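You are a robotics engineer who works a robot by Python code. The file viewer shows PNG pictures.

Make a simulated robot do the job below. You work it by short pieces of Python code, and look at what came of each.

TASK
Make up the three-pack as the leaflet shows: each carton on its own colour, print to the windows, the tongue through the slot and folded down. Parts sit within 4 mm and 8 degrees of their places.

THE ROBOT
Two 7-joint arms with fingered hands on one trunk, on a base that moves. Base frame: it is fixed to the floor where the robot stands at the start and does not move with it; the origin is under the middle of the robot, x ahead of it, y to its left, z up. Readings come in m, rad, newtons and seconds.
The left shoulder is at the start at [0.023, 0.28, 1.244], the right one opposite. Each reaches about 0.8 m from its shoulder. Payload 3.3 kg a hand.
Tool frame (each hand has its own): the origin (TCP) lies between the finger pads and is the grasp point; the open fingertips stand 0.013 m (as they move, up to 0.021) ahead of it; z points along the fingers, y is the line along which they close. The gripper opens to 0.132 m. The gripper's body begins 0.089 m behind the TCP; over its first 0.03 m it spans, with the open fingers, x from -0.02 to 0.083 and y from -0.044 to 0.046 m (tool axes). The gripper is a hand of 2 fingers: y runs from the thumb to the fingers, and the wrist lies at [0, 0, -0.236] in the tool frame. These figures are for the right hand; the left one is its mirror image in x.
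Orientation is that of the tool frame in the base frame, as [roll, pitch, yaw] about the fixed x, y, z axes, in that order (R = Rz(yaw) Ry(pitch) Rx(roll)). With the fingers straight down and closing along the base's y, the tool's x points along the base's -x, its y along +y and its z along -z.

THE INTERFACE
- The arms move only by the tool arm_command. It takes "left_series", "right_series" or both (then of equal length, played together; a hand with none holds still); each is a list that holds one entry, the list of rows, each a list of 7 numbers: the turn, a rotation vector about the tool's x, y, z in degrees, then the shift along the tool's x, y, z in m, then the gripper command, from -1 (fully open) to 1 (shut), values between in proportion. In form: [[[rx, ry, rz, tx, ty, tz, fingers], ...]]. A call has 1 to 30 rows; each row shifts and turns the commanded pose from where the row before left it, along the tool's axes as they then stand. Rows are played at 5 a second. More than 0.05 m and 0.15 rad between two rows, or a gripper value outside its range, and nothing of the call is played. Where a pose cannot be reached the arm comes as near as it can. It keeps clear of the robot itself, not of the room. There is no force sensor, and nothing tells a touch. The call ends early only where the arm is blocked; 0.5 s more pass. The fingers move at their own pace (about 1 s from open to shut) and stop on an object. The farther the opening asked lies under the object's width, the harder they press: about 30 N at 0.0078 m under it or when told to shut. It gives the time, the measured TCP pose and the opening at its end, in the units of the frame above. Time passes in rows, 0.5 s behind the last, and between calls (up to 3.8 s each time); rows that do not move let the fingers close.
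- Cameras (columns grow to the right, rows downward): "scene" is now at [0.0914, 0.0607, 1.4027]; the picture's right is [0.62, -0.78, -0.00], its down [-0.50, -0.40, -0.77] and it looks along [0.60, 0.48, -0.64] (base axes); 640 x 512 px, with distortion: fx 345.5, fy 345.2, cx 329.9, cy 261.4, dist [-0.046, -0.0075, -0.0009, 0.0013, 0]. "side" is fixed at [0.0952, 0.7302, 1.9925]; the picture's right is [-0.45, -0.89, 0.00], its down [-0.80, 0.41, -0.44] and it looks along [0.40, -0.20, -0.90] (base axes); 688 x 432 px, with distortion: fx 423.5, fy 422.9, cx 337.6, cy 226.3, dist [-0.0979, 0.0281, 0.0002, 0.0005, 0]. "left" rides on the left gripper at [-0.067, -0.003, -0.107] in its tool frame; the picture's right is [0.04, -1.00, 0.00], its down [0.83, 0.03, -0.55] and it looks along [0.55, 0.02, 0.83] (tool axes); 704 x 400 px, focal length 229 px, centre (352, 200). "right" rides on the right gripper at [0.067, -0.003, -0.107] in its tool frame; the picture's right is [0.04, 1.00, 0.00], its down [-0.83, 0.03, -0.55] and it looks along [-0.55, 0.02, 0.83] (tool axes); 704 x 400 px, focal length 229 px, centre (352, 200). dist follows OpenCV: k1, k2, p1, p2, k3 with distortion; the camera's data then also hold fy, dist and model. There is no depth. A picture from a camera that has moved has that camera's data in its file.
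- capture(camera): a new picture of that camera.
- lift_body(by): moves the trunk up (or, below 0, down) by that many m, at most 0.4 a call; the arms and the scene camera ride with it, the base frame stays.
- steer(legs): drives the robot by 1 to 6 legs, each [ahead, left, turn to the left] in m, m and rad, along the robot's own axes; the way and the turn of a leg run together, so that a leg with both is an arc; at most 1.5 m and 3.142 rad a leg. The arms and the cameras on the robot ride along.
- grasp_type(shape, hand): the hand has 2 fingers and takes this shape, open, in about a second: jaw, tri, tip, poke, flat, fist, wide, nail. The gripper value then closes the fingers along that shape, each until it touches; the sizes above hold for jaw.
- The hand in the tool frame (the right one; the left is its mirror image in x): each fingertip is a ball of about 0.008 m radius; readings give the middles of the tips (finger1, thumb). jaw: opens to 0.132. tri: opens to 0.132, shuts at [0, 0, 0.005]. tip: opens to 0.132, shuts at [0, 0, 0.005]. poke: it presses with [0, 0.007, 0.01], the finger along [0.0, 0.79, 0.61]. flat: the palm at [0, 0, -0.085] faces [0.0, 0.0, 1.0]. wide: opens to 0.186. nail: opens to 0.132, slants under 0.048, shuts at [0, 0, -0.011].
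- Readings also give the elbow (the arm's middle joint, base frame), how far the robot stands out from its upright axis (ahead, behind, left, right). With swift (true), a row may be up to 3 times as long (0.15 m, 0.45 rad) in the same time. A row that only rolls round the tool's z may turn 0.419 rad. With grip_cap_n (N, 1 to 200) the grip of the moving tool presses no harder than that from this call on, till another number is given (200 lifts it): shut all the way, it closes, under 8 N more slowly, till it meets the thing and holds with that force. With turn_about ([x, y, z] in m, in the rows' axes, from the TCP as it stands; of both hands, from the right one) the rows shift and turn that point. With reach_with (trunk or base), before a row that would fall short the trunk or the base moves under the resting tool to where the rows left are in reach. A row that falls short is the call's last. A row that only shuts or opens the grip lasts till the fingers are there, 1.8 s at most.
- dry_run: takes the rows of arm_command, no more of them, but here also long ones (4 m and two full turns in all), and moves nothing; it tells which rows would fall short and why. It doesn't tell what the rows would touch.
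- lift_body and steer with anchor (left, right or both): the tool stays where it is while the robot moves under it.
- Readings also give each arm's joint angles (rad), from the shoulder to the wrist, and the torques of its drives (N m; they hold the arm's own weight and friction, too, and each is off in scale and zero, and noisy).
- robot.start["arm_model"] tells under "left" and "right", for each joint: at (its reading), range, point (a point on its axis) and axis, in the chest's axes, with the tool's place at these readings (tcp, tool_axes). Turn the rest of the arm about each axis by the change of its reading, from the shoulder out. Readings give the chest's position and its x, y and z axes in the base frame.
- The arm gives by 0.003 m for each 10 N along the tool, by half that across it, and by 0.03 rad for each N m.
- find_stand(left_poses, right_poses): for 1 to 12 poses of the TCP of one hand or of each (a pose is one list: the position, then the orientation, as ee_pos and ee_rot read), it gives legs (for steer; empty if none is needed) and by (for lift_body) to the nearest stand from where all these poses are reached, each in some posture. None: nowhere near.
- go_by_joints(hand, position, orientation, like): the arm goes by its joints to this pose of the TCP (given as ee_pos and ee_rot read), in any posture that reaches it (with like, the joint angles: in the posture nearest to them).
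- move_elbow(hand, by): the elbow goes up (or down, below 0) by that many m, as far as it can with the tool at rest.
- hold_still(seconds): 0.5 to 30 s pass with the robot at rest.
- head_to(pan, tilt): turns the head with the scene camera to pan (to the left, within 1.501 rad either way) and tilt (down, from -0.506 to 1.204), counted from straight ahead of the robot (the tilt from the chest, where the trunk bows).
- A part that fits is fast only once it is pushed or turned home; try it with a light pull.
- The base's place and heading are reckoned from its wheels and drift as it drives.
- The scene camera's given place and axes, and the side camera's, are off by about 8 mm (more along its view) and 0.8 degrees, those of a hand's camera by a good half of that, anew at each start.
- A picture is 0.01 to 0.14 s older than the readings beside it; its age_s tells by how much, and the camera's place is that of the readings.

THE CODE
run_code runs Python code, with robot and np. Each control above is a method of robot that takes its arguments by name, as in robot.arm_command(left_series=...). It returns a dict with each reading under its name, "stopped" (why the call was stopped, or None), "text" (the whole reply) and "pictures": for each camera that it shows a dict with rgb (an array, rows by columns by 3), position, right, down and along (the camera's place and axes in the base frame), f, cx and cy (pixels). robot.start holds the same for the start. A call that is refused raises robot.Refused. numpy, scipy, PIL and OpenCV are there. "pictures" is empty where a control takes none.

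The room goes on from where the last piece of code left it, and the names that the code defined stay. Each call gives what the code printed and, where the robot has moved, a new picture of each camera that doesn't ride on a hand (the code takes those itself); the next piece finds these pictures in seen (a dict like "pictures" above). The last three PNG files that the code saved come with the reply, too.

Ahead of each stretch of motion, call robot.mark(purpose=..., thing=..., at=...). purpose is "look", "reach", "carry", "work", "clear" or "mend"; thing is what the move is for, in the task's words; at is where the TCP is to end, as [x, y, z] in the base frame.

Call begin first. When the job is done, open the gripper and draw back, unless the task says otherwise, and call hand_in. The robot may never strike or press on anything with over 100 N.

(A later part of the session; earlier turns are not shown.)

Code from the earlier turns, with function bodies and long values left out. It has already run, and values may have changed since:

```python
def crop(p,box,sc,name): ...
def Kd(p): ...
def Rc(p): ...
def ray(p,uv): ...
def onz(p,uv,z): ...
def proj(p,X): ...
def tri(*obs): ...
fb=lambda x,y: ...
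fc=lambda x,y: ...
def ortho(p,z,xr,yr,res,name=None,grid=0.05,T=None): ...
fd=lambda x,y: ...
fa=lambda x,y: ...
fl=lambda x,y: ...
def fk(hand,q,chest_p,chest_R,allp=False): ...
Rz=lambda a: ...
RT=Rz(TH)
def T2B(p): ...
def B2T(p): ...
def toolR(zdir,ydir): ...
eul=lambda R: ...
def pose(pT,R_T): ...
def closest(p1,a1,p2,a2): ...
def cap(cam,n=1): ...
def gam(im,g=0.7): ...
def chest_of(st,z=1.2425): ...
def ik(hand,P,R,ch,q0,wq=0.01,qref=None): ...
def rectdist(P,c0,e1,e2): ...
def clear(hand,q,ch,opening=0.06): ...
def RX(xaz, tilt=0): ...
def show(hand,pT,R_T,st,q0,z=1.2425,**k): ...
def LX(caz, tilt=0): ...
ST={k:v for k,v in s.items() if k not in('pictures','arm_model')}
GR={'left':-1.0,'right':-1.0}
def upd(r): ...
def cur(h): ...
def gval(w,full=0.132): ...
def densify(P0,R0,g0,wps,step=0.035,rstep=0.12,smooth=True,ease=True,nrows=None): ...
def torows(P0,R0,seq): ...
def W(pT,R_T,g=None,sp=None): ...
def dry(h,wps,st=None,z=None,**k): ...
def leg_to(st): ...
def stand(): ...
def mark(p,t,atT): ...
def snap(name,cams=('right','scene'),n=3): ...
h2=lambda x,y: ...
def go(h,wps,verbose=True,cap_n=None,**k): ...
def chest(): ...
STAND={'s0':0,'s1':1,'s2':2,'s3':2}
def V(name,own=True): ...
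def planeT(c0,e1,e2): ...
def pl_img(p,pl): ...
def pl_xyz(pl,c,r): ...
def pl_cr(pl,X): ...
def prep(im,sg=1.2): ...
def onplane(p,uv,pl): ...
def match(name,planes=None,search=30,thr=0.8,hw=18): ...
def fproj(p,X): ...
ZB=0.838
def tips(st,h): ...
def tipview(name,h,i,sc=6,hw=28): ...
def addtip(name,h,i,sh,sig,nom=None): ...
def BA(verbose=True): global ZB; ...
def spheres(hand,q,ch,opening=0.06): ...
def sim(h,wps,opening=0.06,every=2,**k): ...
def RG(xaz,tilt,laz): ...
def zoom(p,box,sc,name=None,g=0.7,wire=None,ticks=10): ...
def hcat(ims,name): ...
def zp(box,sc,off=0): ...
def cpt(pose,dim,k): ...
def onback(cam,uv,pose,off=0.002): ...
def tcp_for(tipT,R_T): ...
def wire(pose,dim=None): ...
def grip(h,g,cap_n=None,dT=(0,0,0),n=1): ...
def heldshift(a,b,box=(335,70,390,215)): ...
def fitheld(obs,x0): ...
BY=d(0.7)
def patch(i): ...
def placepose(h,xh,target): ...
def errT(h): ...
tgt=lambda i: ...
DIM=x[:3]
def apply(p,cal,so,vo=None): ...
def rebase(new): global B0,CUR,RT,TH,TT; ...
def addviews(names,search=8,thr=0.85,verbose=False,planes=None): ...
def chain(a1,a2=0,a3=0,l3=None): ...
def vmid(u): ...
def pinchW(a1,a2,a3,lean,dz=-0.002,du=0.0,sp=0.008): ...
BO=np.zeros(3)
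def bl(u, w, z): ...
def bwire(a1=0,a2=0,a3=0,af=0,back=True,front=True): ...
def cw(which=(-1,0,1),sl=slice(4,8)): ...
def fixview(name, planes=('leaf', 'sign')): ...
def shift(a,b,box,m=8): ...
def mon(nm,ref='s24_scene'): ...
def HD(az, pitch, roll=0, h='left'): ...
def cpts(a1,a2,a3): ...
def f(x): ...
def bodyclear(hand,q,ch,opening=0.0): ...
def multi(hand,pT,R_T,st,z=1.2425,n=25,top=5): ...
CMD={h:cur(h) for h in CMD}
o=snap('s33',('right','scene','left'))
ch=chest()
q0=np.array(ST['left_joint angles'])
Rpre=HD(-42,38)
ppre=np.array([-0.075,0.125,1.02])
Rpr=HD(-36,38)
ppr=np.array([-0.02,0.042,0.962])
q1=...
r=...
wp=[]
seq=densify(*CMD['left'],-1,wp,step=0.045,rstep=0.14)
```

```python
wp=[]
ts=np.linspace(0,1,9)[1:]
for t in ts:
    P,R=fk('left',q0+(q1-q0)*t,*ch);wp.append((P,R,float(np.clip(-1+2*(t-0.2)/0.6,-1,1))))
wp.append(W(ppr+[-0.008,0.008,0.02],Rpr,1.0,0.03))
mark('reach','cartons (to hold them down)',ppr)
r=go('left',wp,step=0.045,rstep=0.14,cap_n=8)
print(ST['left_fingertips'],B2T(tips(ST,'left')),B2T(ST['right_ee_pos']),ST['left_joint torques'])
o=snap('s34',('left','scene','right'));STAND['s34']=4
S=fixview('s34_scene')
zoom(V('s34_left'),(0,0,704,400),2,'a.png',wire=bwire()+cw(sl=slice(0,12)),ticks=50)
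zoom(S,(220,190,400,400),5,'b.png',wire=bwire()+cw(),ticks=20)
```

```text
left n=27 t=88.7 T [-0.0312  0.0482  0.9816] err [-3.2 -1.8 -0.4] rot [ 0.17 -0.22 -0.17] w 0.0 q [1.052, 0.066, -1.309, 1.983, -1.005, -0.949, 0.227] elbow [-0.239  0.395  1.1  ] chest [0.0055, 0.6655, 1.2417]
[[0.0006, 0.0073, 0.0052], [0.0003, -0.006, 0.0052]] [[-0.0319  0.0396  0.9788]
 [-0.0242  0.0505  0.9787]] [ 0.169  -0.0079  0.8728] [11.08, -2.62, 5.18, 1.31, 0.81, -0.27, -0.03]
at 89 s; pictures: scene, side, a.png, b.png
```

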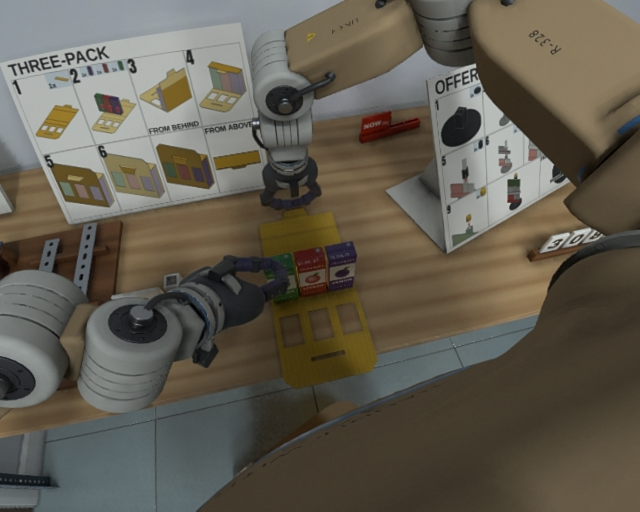

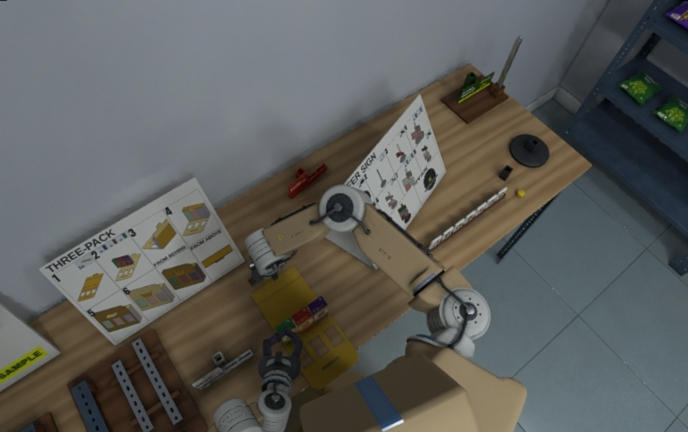

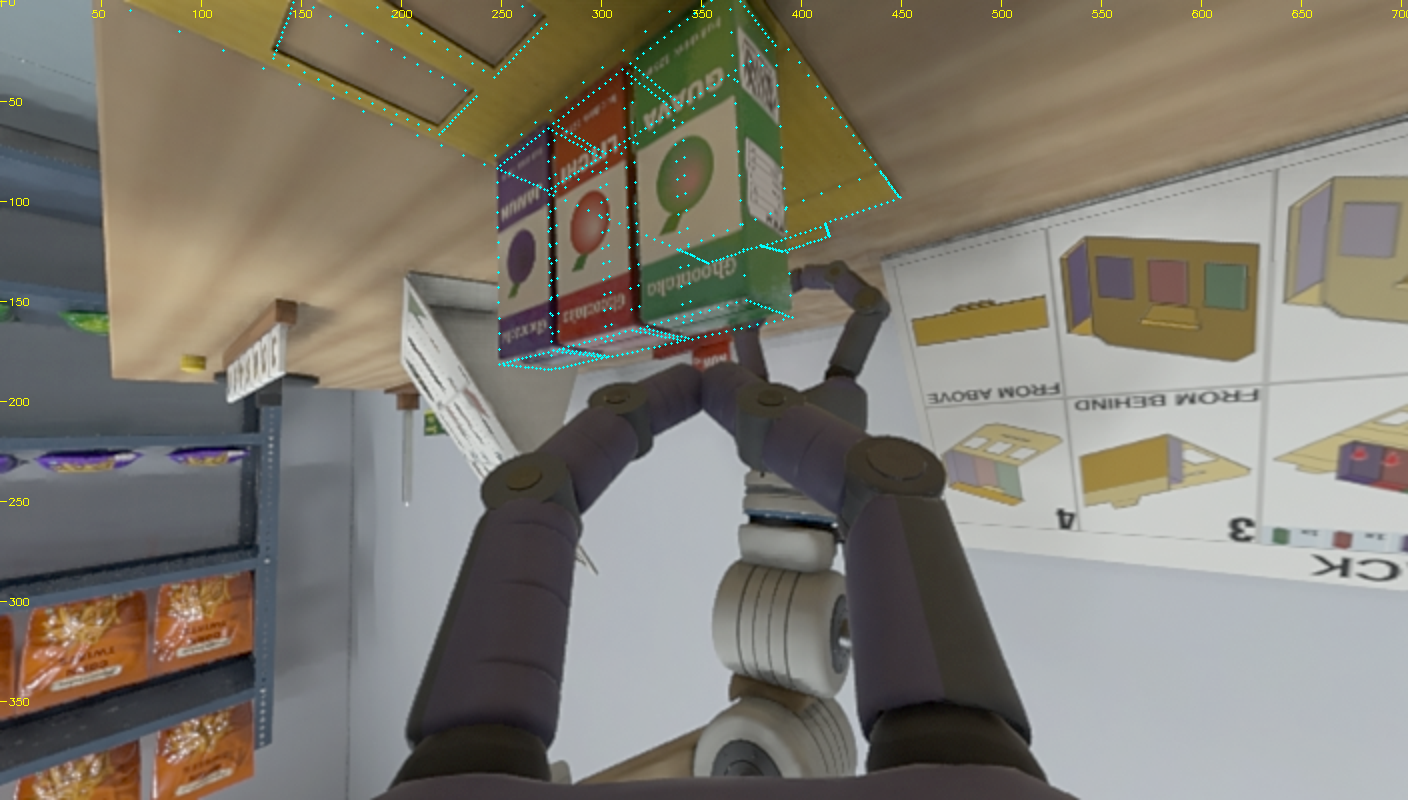

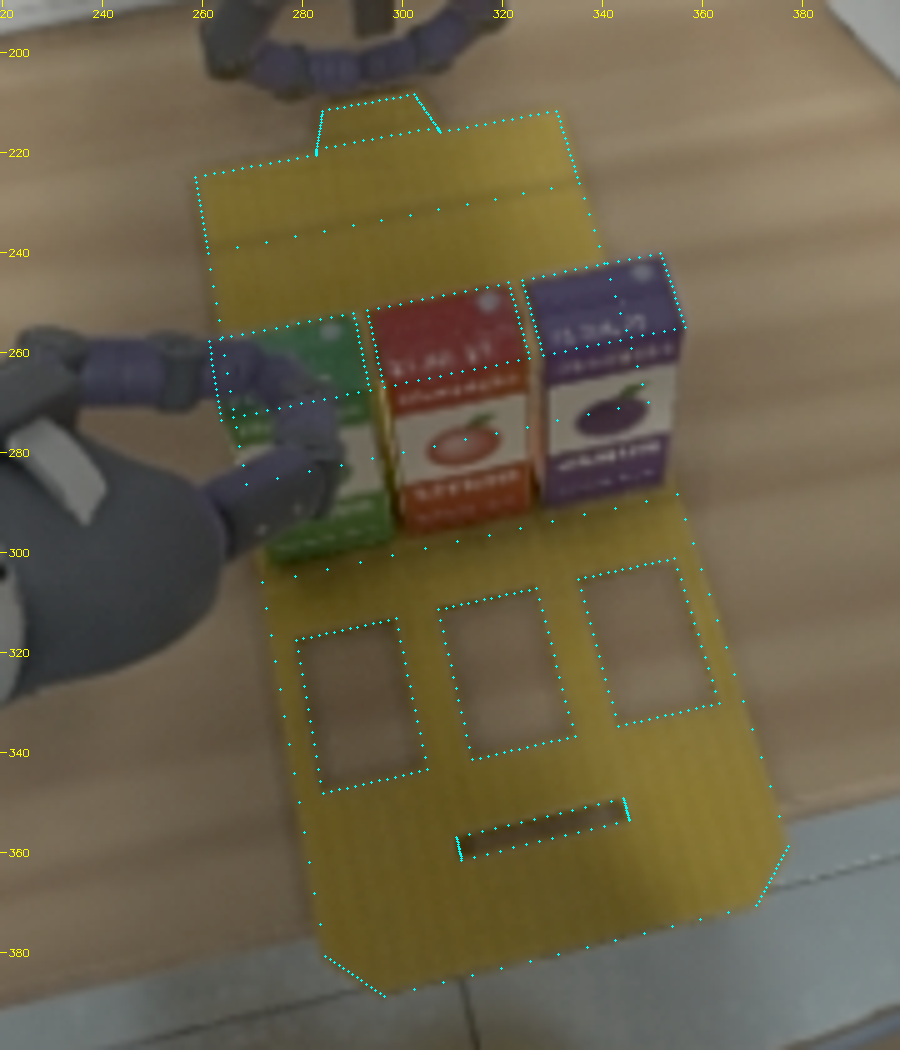

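```python
def go2(wl,wr,cap_n=None,n=None,**k):
    sl=densify(*CMD['left'],GR['left'],wl,**k);sr=densify(*CMD['right'],GR['right'],wr,**k);n=max(len(sl),len(sr),n or 0)
    sl=densify(*CMD['left'],GR['left'],wl,nrows=n,**k);sr=densify(*CMD['right'],GR['right'],wr,nrows=n,**k)
    while len(sl)<len(sr): sl.append(sl[-1])
    while len(sr)<len(sl): sr.append(sr[-1])
    kw={'grip_cap_n':cap_n} if cap_n else {}
    r=upd(robot.arm_command(left_series=[torows(*CMD['left'],sl)],right_series=[torows(*CMD['right'],sr)],**kw))
    for h,q in(('left',sl),('right',sr)):
        CMD[h]=(q[-1][0],q[-1][1]);GR[h]=q[-1][2]
        if r['stopped']: CMD[h]=cur(h)
        P,R=cur(h);print(h,'n=%d t=%.1f'%(len(q),r['time']),B2T(P),'err',((P-q[-1][0])@RT*1000).round(1),'w',ST[h+'_gripper_width'],'q',ST[h+'_joint angles'],'tq',ST[h+'_joint torques'])
    if r['stopped']: print('STOPPED',r['text'])
    return r
ZTOP=ZB+DIM[2]
tipL=np.array([-0.0135,0.040,ZTOP+0.0075]);pl_=tipL-0.0052*Rpr[:,2];print(pl_)
eL=errT('left')*[1,1,0]
mark('reach','cartons (to hold them down)',pl_)
Rn=RX(360.9,-3)
r=go2([W(pl_-eL+[0,0,0.008],Rpr,None,0.012),W(pl_-eL+[0,0,0.0005],Rpr,None,0.004)],[W([0.167,-0.0085,0.872],RX(360.9,-8),gval(0.047)),W([0.1665,-0.0085,0.866],Rn,gval(0.047),0.002)],n=7)
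print(ST['left_fingertips'],B2T(tips(ST,'left')),ST['right_fingertips'])
o=snap('s35',('left','scene','right'));STAND['s35']=4
hcat([zoom(V('s35_left'),(230,60,470,260),4,wire=cw(sl=slice(4,8)),ticks=20),zoom(V('s35_right'),(250,120,470,260),4,wire=bwire(front=False),ticks=20)],'a.png')
```

```text
[-0.0168  0.0424  0.9632]
left n=7 t=91.2 [-0.0158  0.0429  0.9658] err [-2.2 -1.3  2.1] w 0.0 q [1.026, 0.068, -1.356, 1.894, -0.833, -0.923, 0.056] tq [11.2, -2.72, 4.99, 1.49, 1.01, -0.19, -0.01]
right n=7 t=91.2 [ 0.1669 -0.008   0.8673] err [0.4 0.5 1.3] w 0.0482 q [1.688, 0.291, -2.182, 1.147, -1.045, 0.269, -1.848] tq [15.66, -0.08, 3.86, -0.95, 0.0, -0.15, -0.01]
[[0.0006, 0.0073, 0.0052], [0.0003, -0.006, 0.0052]] [[-0.0165  0.0344  0.963 ]
 [-0.0088  0.0453  0.9629]] [[-0.0007, 0.0305, -0.0111], [0.0003, -0.0314, -0.0117]]
at 91 s; pictures: scene, side, a.png
```

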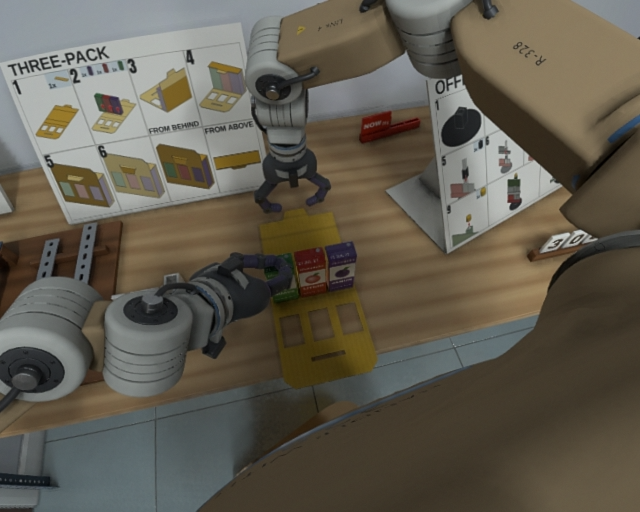

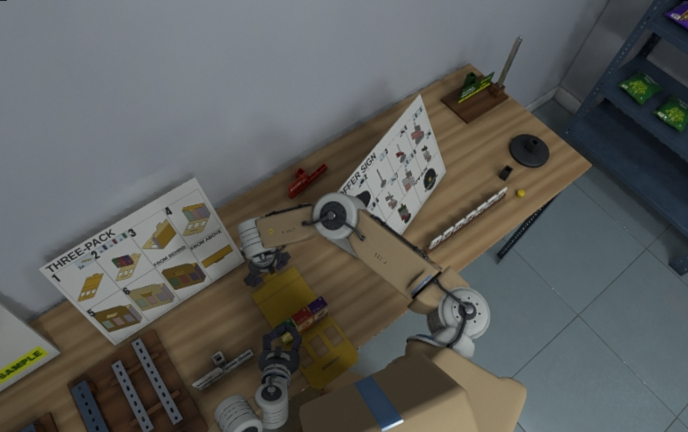

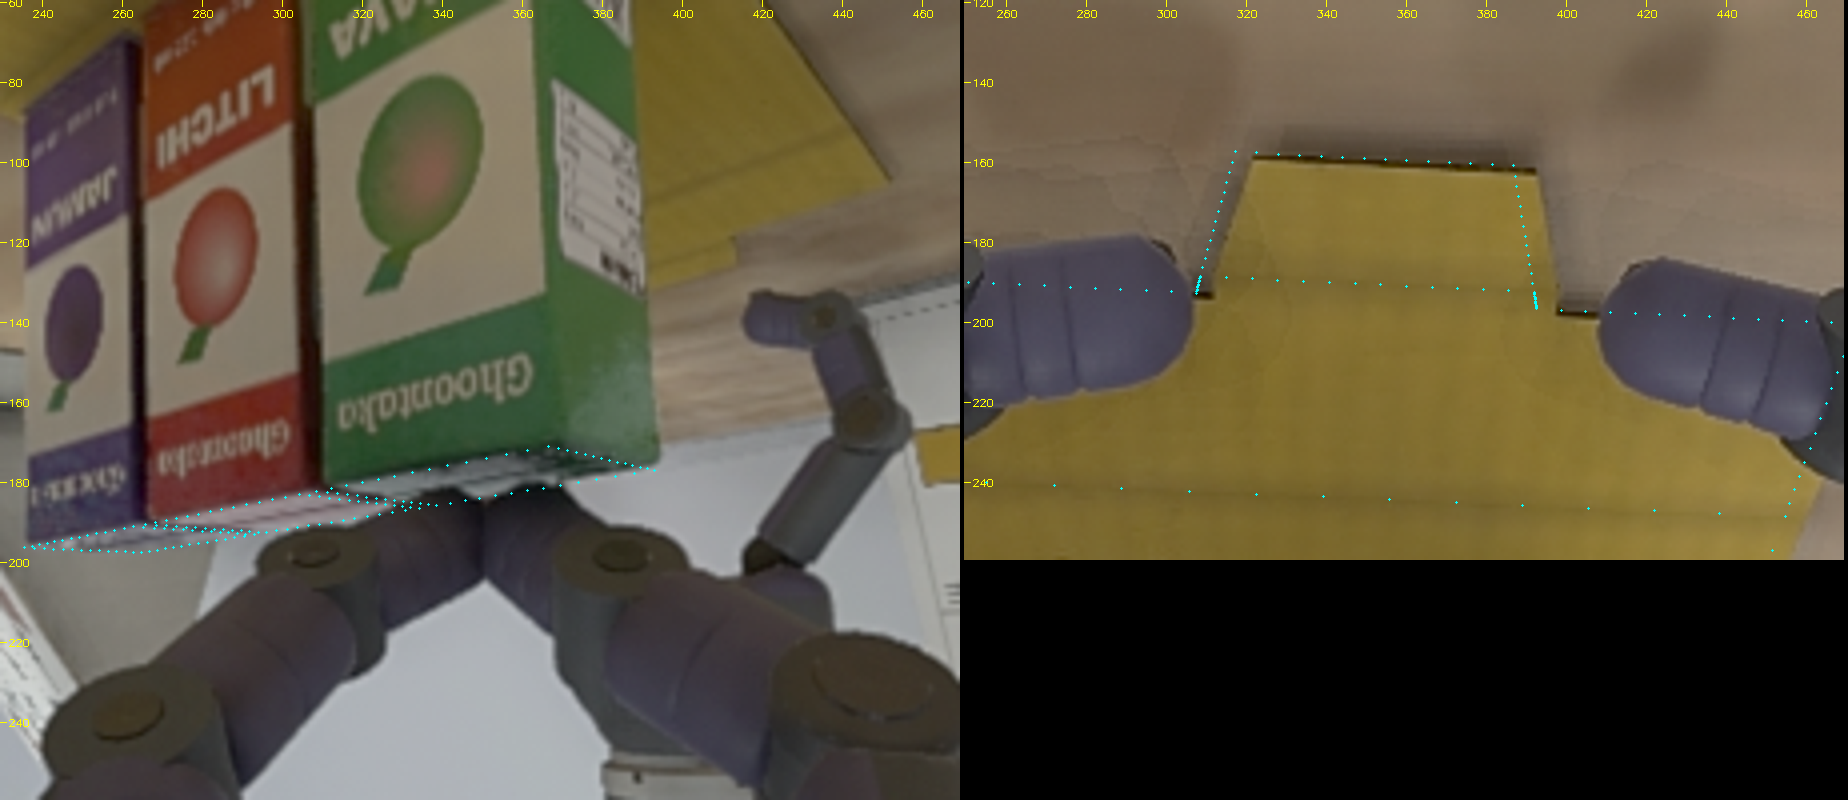

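```python
PL_,RL_=CMD['left']
mark('work','cartons (to hold them down)',B2T(PL_)+[0,0,-0.004])
r=go2([(PL_+RT@[-0.0005,0,-0.0065],RL_,None,0.002)],[W([0.1655,-0.0087,0.8438],Rn,None,0.006)])
print(ST['left_fingertips'],B2T(tips(ST,'left')),ST['right_fingertips'])
o=snap('s36',('left','scene','right'));STAND['s36']=4
hcat([zoom(V('s36_left'),(230,60,470,260),4,wire=cw(sl=slice(4,8)),ticks=20),zoom(V('s36_right'),(250,120,470,260),4,ticks=20)],'a.png')
BOX={'rail':(112,272,150,310),'win':(310,302,366,344),'slot':(300,345,375,380),'Rtop':(296,247,325,275),'Ptop':(327,241,356,268),'low':(300,272,352,292)}
BOX['rail']=(445,100,520,190)
mon('s35_scene','s33_scene');mon('s36_scene','s33_scene')
```

```text
left n=5 t=92.6 [-0.0153  0.0437  0.9641] err [-1.2 -0.5  6.9] w 0.0 q [1.021, 0.075, -1.365, 1.892, -0.796, -0.922, 0.03] tq [5.53, 0.72, -0.39, -1.07, -1.38, 0.43, 0.04]
right n=5 t=92.6 [ 0.166  -0.0084  0.8484] err [0.5 0.3 4.6] w 0.0486 q [1.635, 0.272, -2.196, 1.096, -1.011, 0.26, -1.861] tq [14.1, 0.05, 2.88, -1.4, 0.07, -0.09, -0.12]
[[0.0006, 0.0073, 0.0052], [-0.001, -0.0063, 0.0043]] [[-0.0159  0.0352  0.9614]
 [-0.0093  0.0472  0.9607]] [[0.0, 0.0307, -0.0116], [0.0011, -0.0318, -0.0111]]
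s35_scene {'rail': (-0.34, 0.33, 0.78), 'win': (-0.24, 0.29, 0.99), 'slot': (-0.07, 0.33, 0.99), 'Rtop': (-0.38, 0.29, 0.93), 'Ptop': (-0.14, 0.21, 0.96), 'low': (-0.23, 0.21, 0.98)}
s36_scene {'rail': (-0.8, 0.36, 0.5), 'win': (-0.3, -0.03, 0.99), 'slot': (-0.55, -0.11, 0.99), 'Rtop': (-0.48, -0.09, 0.92), 'Ptop': (-0.29, -0.13, 0.96), 'low': (-0.33, -0.11, 0.98)}
at 93 s; pictures: scene, side, a.png
```

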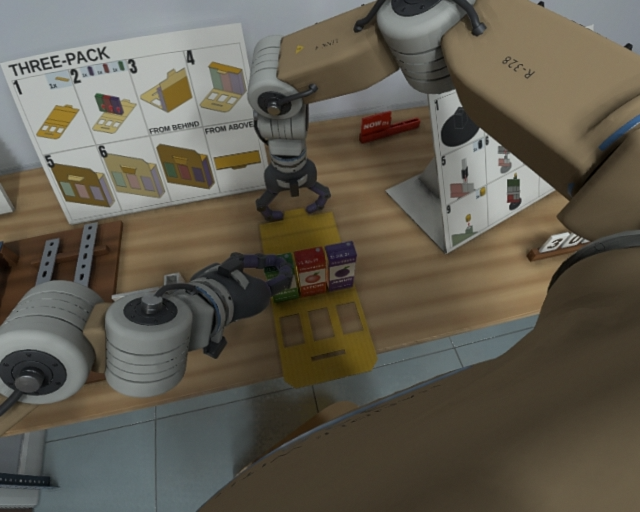

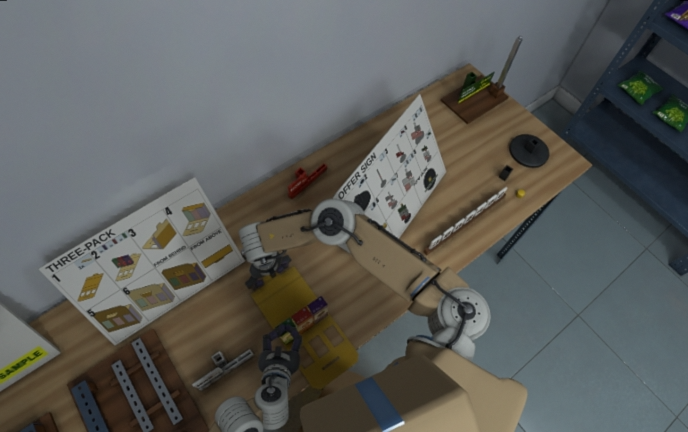

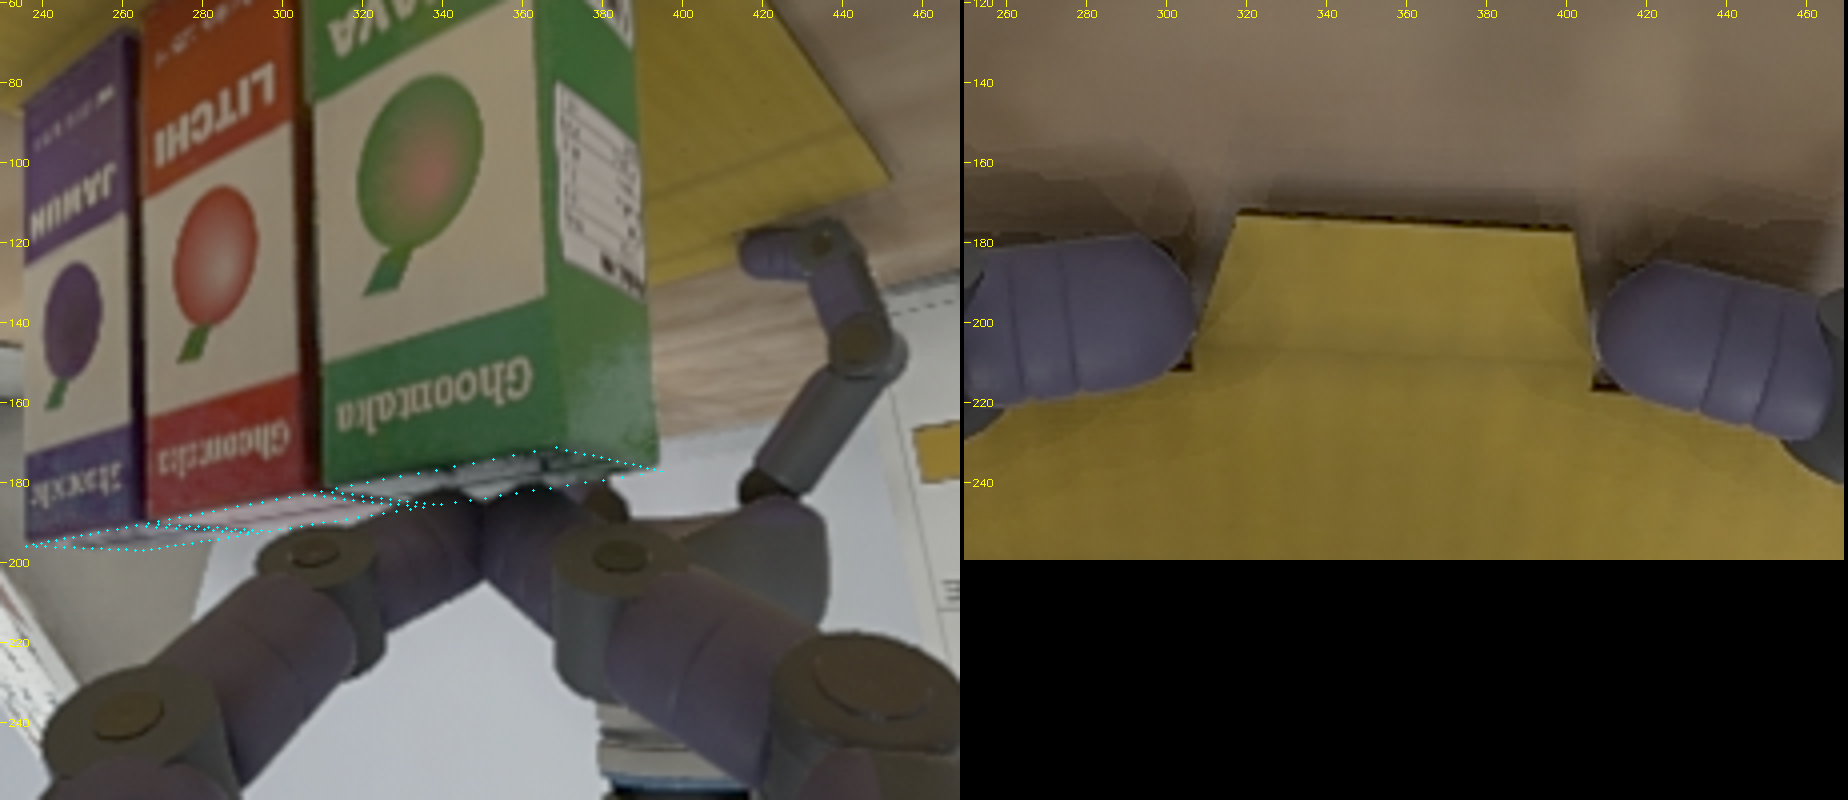

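```python
mark('work','tongue of the blank',[0.166,-0.008,0.848])
r=grip('right',1.0,7,n=3)
o=snap('s37',('right',),1);STAND['s37']=4
L3=0.0097
def pinchW(a1,a2,a3,lean,e=(0,0.0005,0.0015),sp=0.009):
    p=chain(a1,a2,a3)[2];R=RX(360.9,-lean)
    P=np.array([p[0]+BO[0],-0.0084+np.tan(BY)*(p[0]-0.17),p[1]+0.0008])+0.0064*R[:,2]-np.array(e)
    return W(P,R,None,sp)
if 0.03<r['right_gripper_width']<0.045:
    mark('work','back panel of the blank',B2T(pinchW(22,10,0,16)[0]))
    r=go('right',[pinchW(3,2,0,3),pinchW(12,8,0,8),pinchW(22,10,0,16)])
o=snap('s38',('left','scene','right'));STAND['s38']=4;mon('s38_scene','s33_scene')
print(ST['right_fingertips'],ST['left_joint torques'])
hcat([zoom(V('s37_right'),(270,140,450,240),4,ticks=20),zoom(V('s38_right'),(220,140,500,400),3,wire=bwire(22,10,front=False),ticks=20)],'a.png')
zoom(V('s38_left'),(220,0,500,220),5,'b.png',wire=bwire(22,10,front=False),ticks=20)
```

```text
t 93.7 stop None w 0.0396 tips [[-0.0001, 0.0271, -0.0122], [-0.0001, -0.0286, -0.0119]] T [ 0.1664 -0.0085  0.8482]
right n=9 t=95.9 T [ 0.1519 -0.0085  0.9144] err [-0.4  0.6  2.4] rot [ 0.31 -0.21  0.2 ] w 0.0384 q [1.815, 0.401, -2.114, 1.611, -1.108, -0.091, -1.564] elbow [ 0.028 -0.193  1.291] chest [0.0052, 0.666, 1.242]
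s38_scene {'rail': (-0.25, -0.24, 0.83), 'win': (-0.4, 0.04, 0.99), 'slot': (-0.45, 0.04, 0.99), 'Rtop': (-0.33, 0.02, 0.95), 'Ptop': (-0.25, 0.04, 0.97), 'low': (-0.27, 0.01, 0.99)}
[[0.0, 0.0267, -0.0116], [0.0002, -0.0278, -0.0106]] [5.74, 0.16, -0.53, -1.31, -1.28, 0.27, 0.06]
at 96 s; pictures: scene, side, a.png, b.png
```

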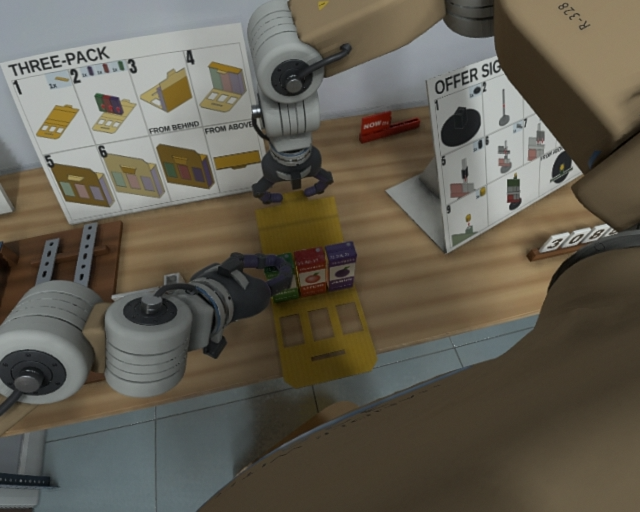

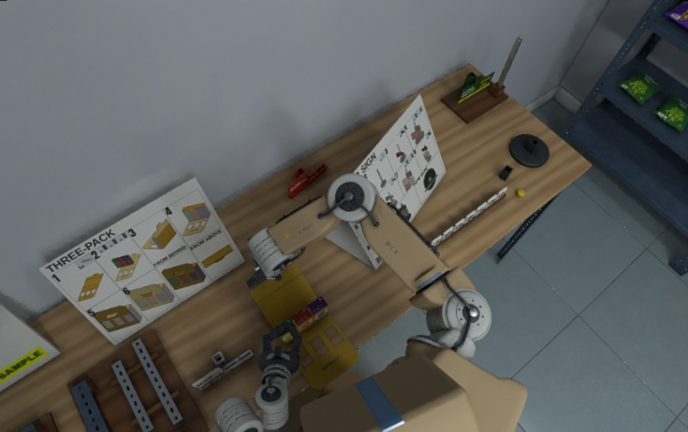

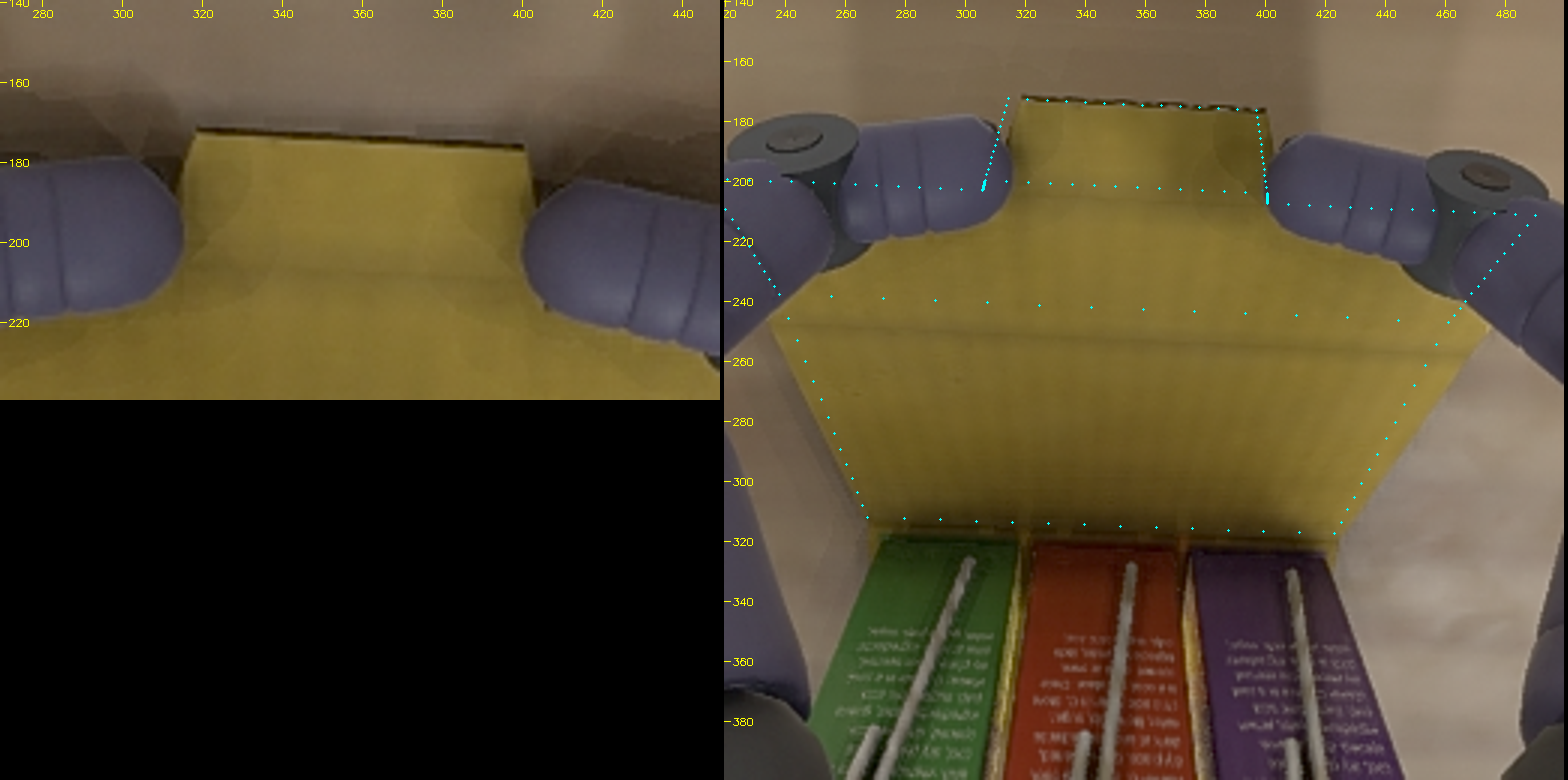

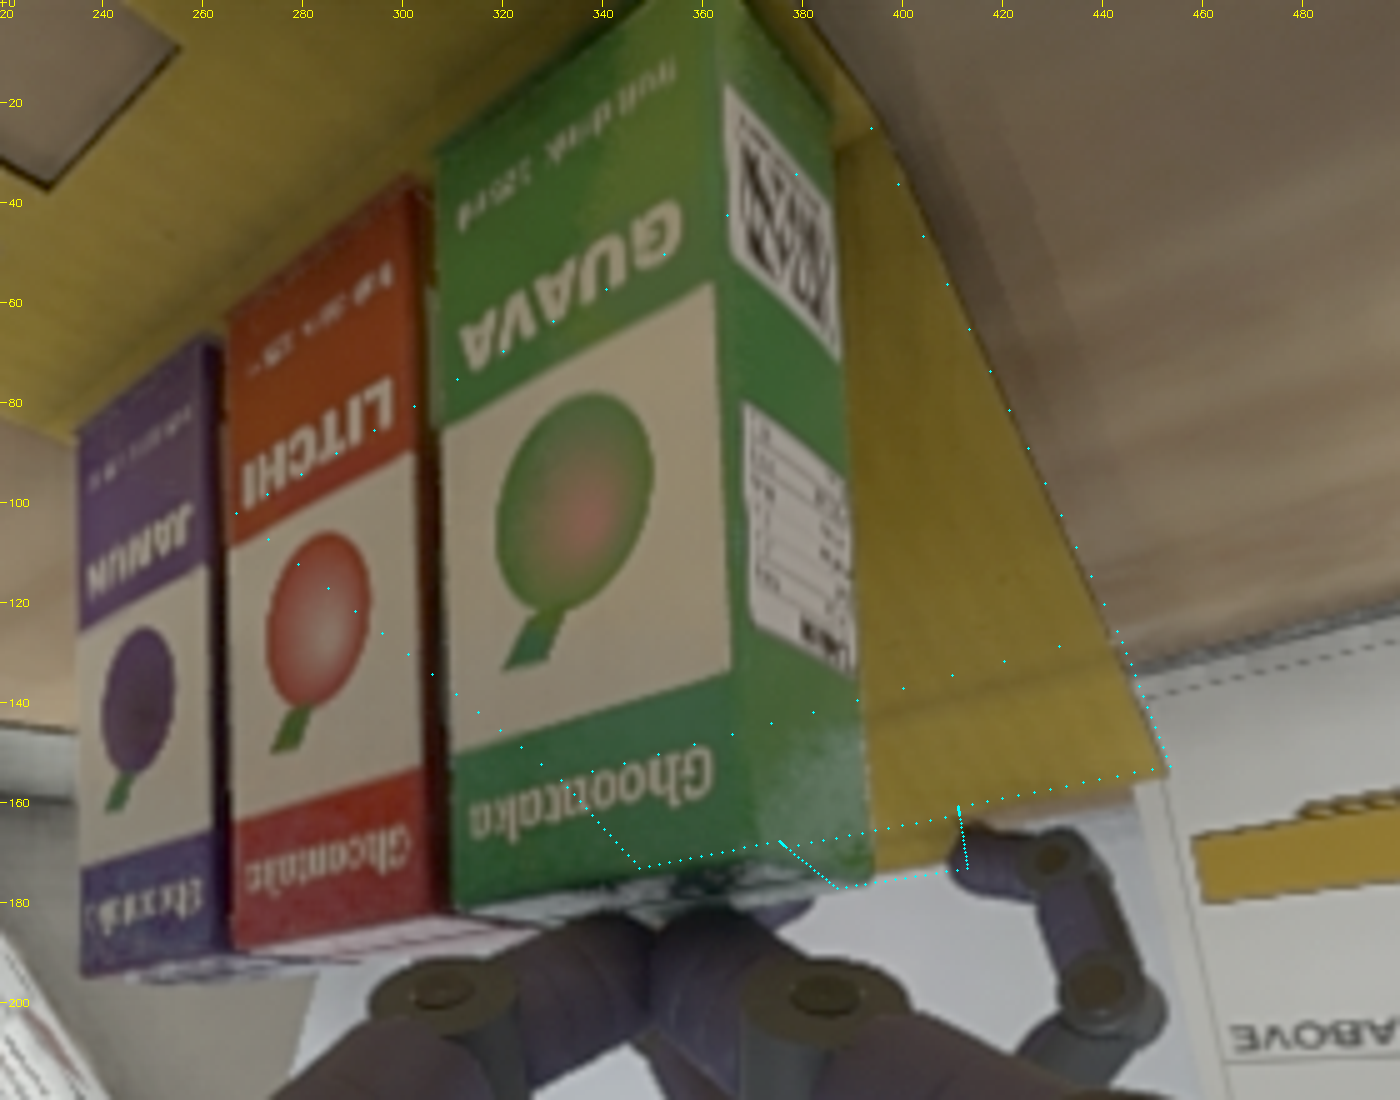

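```python
L3=0.0087
wp=[pinchW(32,10,0,24,sp=0.01),pinchW(42,10,0,32,sp=0.01)]
print(dry('right',wp+[pinchW(55,10,0,40),pinchW(70,10,0,45)]).split('\n')[0])
q=np.array(ST['right_joint angles'])
for w in wp+[pinchW(55,10,0,40),pinchW(70,10,0,45)]:
    q,ep,er=ik('right',w[0],w[1],chest(),q);Sr=spheres('right',q,chest(),0.04);Sl=spheres('left',ST['left_joint angles'],chest(),0)
    Dm=np.linalg.norm(Sr[:,None,:3]-Sl[None,:,:3],axis=2)-Sr[:,None,3]-Sl[None,:,3]
    print(B2T(w[0]),q.round(2),round(ep,4),bodyclear('right',q,chest()),'arms',Dm.min().round(3),np.unravel_index(Dm.argmin(),Dm.shape))
mark('work','back panel of the blank',B2T(wp[-1][0]))
r=go('right',wp)
o=snap('s39',('left','scene','right'));STAND['s39']=4;mon('s39_scene','s33_scene')
print(ST['right_fingertips'],ST['left_joint torques'])
hcat([zoom(V('s39_right'),(200,140,520,400),3,wire=bwire(44,4,front=False),ticks=20),zoom(V('s39_left'),(340,0,500,240),4,wire=bwire(44,4,front=False),ticks=20)],'a.png')
```

```text
every row is in reach
[ 0.1388 -0.0092  0.9348] [ 1.87  0.38 -2.11  1.8  -1.18 -0.25 -1.36] 0.0 (0.093, 3) arms 0.097 (np.int64(19), np.int64(24))
[ 0.1224 -0.0094  0.9555] [ 1.91  0.31 -2.12  1.99 -1.29 -0.39 -1.1 ] 0.0 (0.084, 3) arms 0.083 (np.int64(19), np.int64(24))
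[ 0.096  -0.0097  0.9774] [ 1.97  0.14 -2.16  2.18 -1.44 -0.46 -0.71] 0.0 (0.06, 3) arms 0.07 (np.int64(27), np.int64(25))
[ 0.0601 -0.0102  0.9942] [ 2.1  -0.13 -2.25  2.35 -1.44 -0.4  -0.31] 0.0 (0.02, 3) arms 0.05 (np.int64(26), np.int64(25))
right n=7 t=97.5 T [ 0.121  -0.0094  0.9566] err [-1.4  0.   1.1] rot [ 0.27 -0.08  0.34] w 0.0377 q [1.911, 0.333, -2.107, 2.012, -1.302, -0.407, -1.101] elbow [ 0.022 -0.173  1.318] chest [0.0048, 0.6659, 1.2419]
s39_scene {'rail': (-0.38, -0.27, 0.84), 'win': (-0.47, 0.07, 0.99), 'slot': (-0.65, 0.08, 0.99), 'Rtop': (-0.34, -0.07, 0.88), 'Ptop': (-0.05, 0.04, 0.91), 'low': (-0.24, 0.03, 0.99)}
[[0.0, 0.0267, -0.0116], [0.0002, -0.0278, -0.0106]] [6.08, 0.68, -0.62, -0.8, -1.32, 0.24, 0.08]
at 98 s; pictures: scene, side, a.png
```

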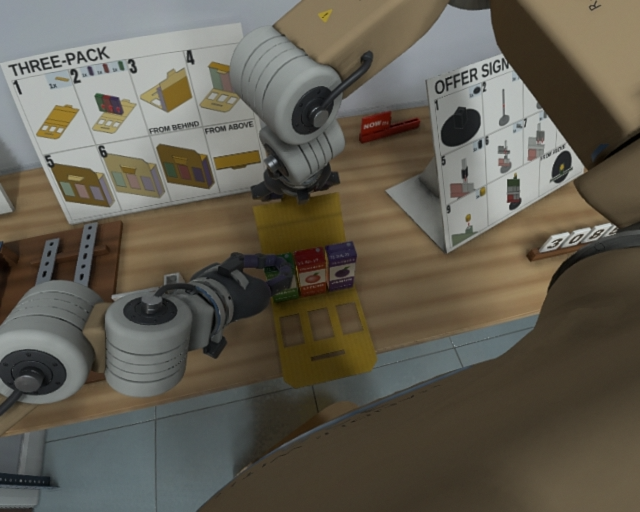

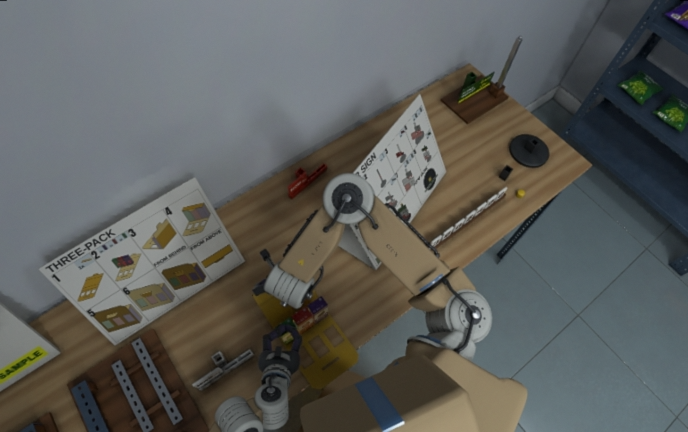

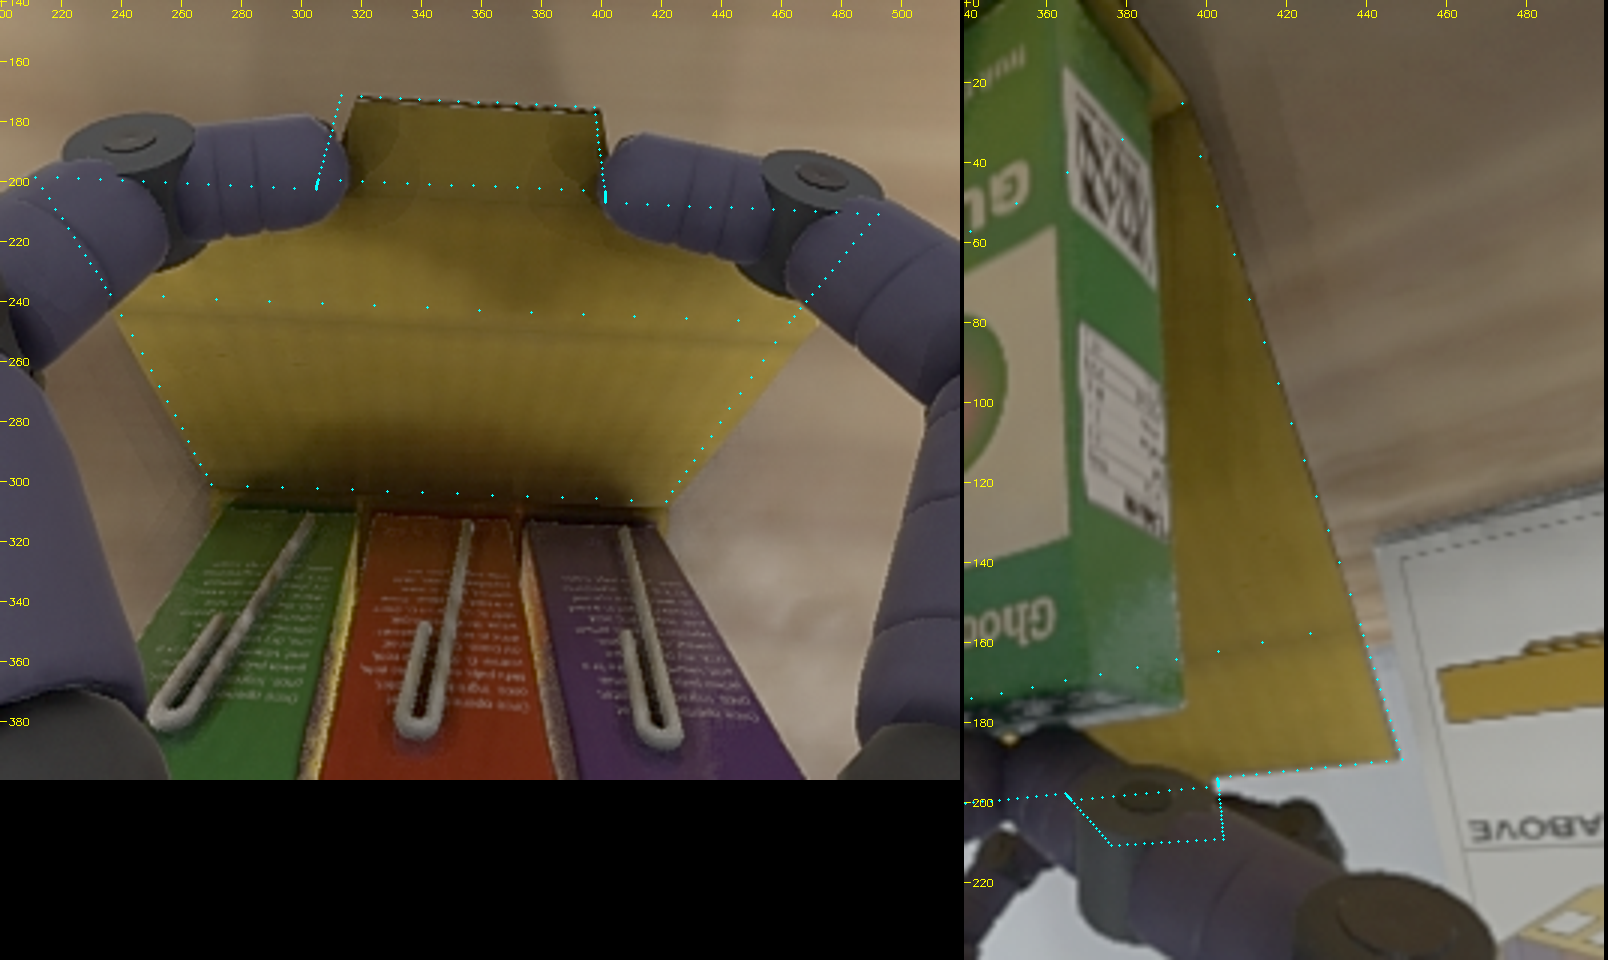

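```python
L3=0.0088
wp=[pinchW(49,8,0,39,e=(-0.001,0,0.001),sp=0.01),pinchW(55,8,0,45,e=(-0.001,0,0.001),sp=0.01)]
print(dry('right',wp).split('\n')[0])
mark('work','back panel of the blank',B2T(wp[-1][0]))
r=go('right',wp)
o=snap('s40',('left','right'),1);STAND['s40']=4
mark('clear','tongue of the blank',B2T(wp[-1][0]))
r=grip('right',gval(0.047),n=2)
o=snap('s41',('left','scene','right'));STAND['s41']=4;mon('s41_scene','s33_scene')
hcat([zoom(V('s40_right'),(200,140,520,400),2,wire=bwire(57,2,front=False),ticks=20),zoom(V('s40_left'),(340,0,500,240),3,wire=bwire(57,2,front=False),ticks=20)],'a.png')
hcat([zoom(V('s41_right'),(200,60,520,400),2,wire=bwire(40,0,front=False),ticks=20),zoom(V('s41_left'),(340,0,500,240),4,wire=bwire(40,0,front=False),ticks=20)],'b.png')
```

```text
every row is in reach
right n=5 t=98.8 T [ 0.0987 -0.0094  0.9801] err [-0.3 -0.2  2.5] rot [ 0.27 -0.37 -0.13] w 0.0376 q [2.018, 0.002, -2.295, 2.225, -1.414, -0.517, -0.52] elbow [-0.015 -0.087  1.348] chest [0.0044, 0.6662, 1.2423]
t 100.8 stop None w 0.0486 tips [[0.0005, 0.031, -0.0106], [-0.0001, -0.0321, -0.0123]] T [ 0.0993 -0.0094  0.9787]
s41_scene {'rail': (-0.31, -0.19, 0.87), 'win': (-0.25, -0.09, 0.99), 'slot': (-0.48, -0.18, 0.99), 'Rtop': (-0.36, -0.08, 0.84), 'Ptop': (-0.28, -0.17, 0.9), 'low': (-0.22, -0.13, 0.98)}
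at 101 s; pictures: scene, side, a.png, b.png
```

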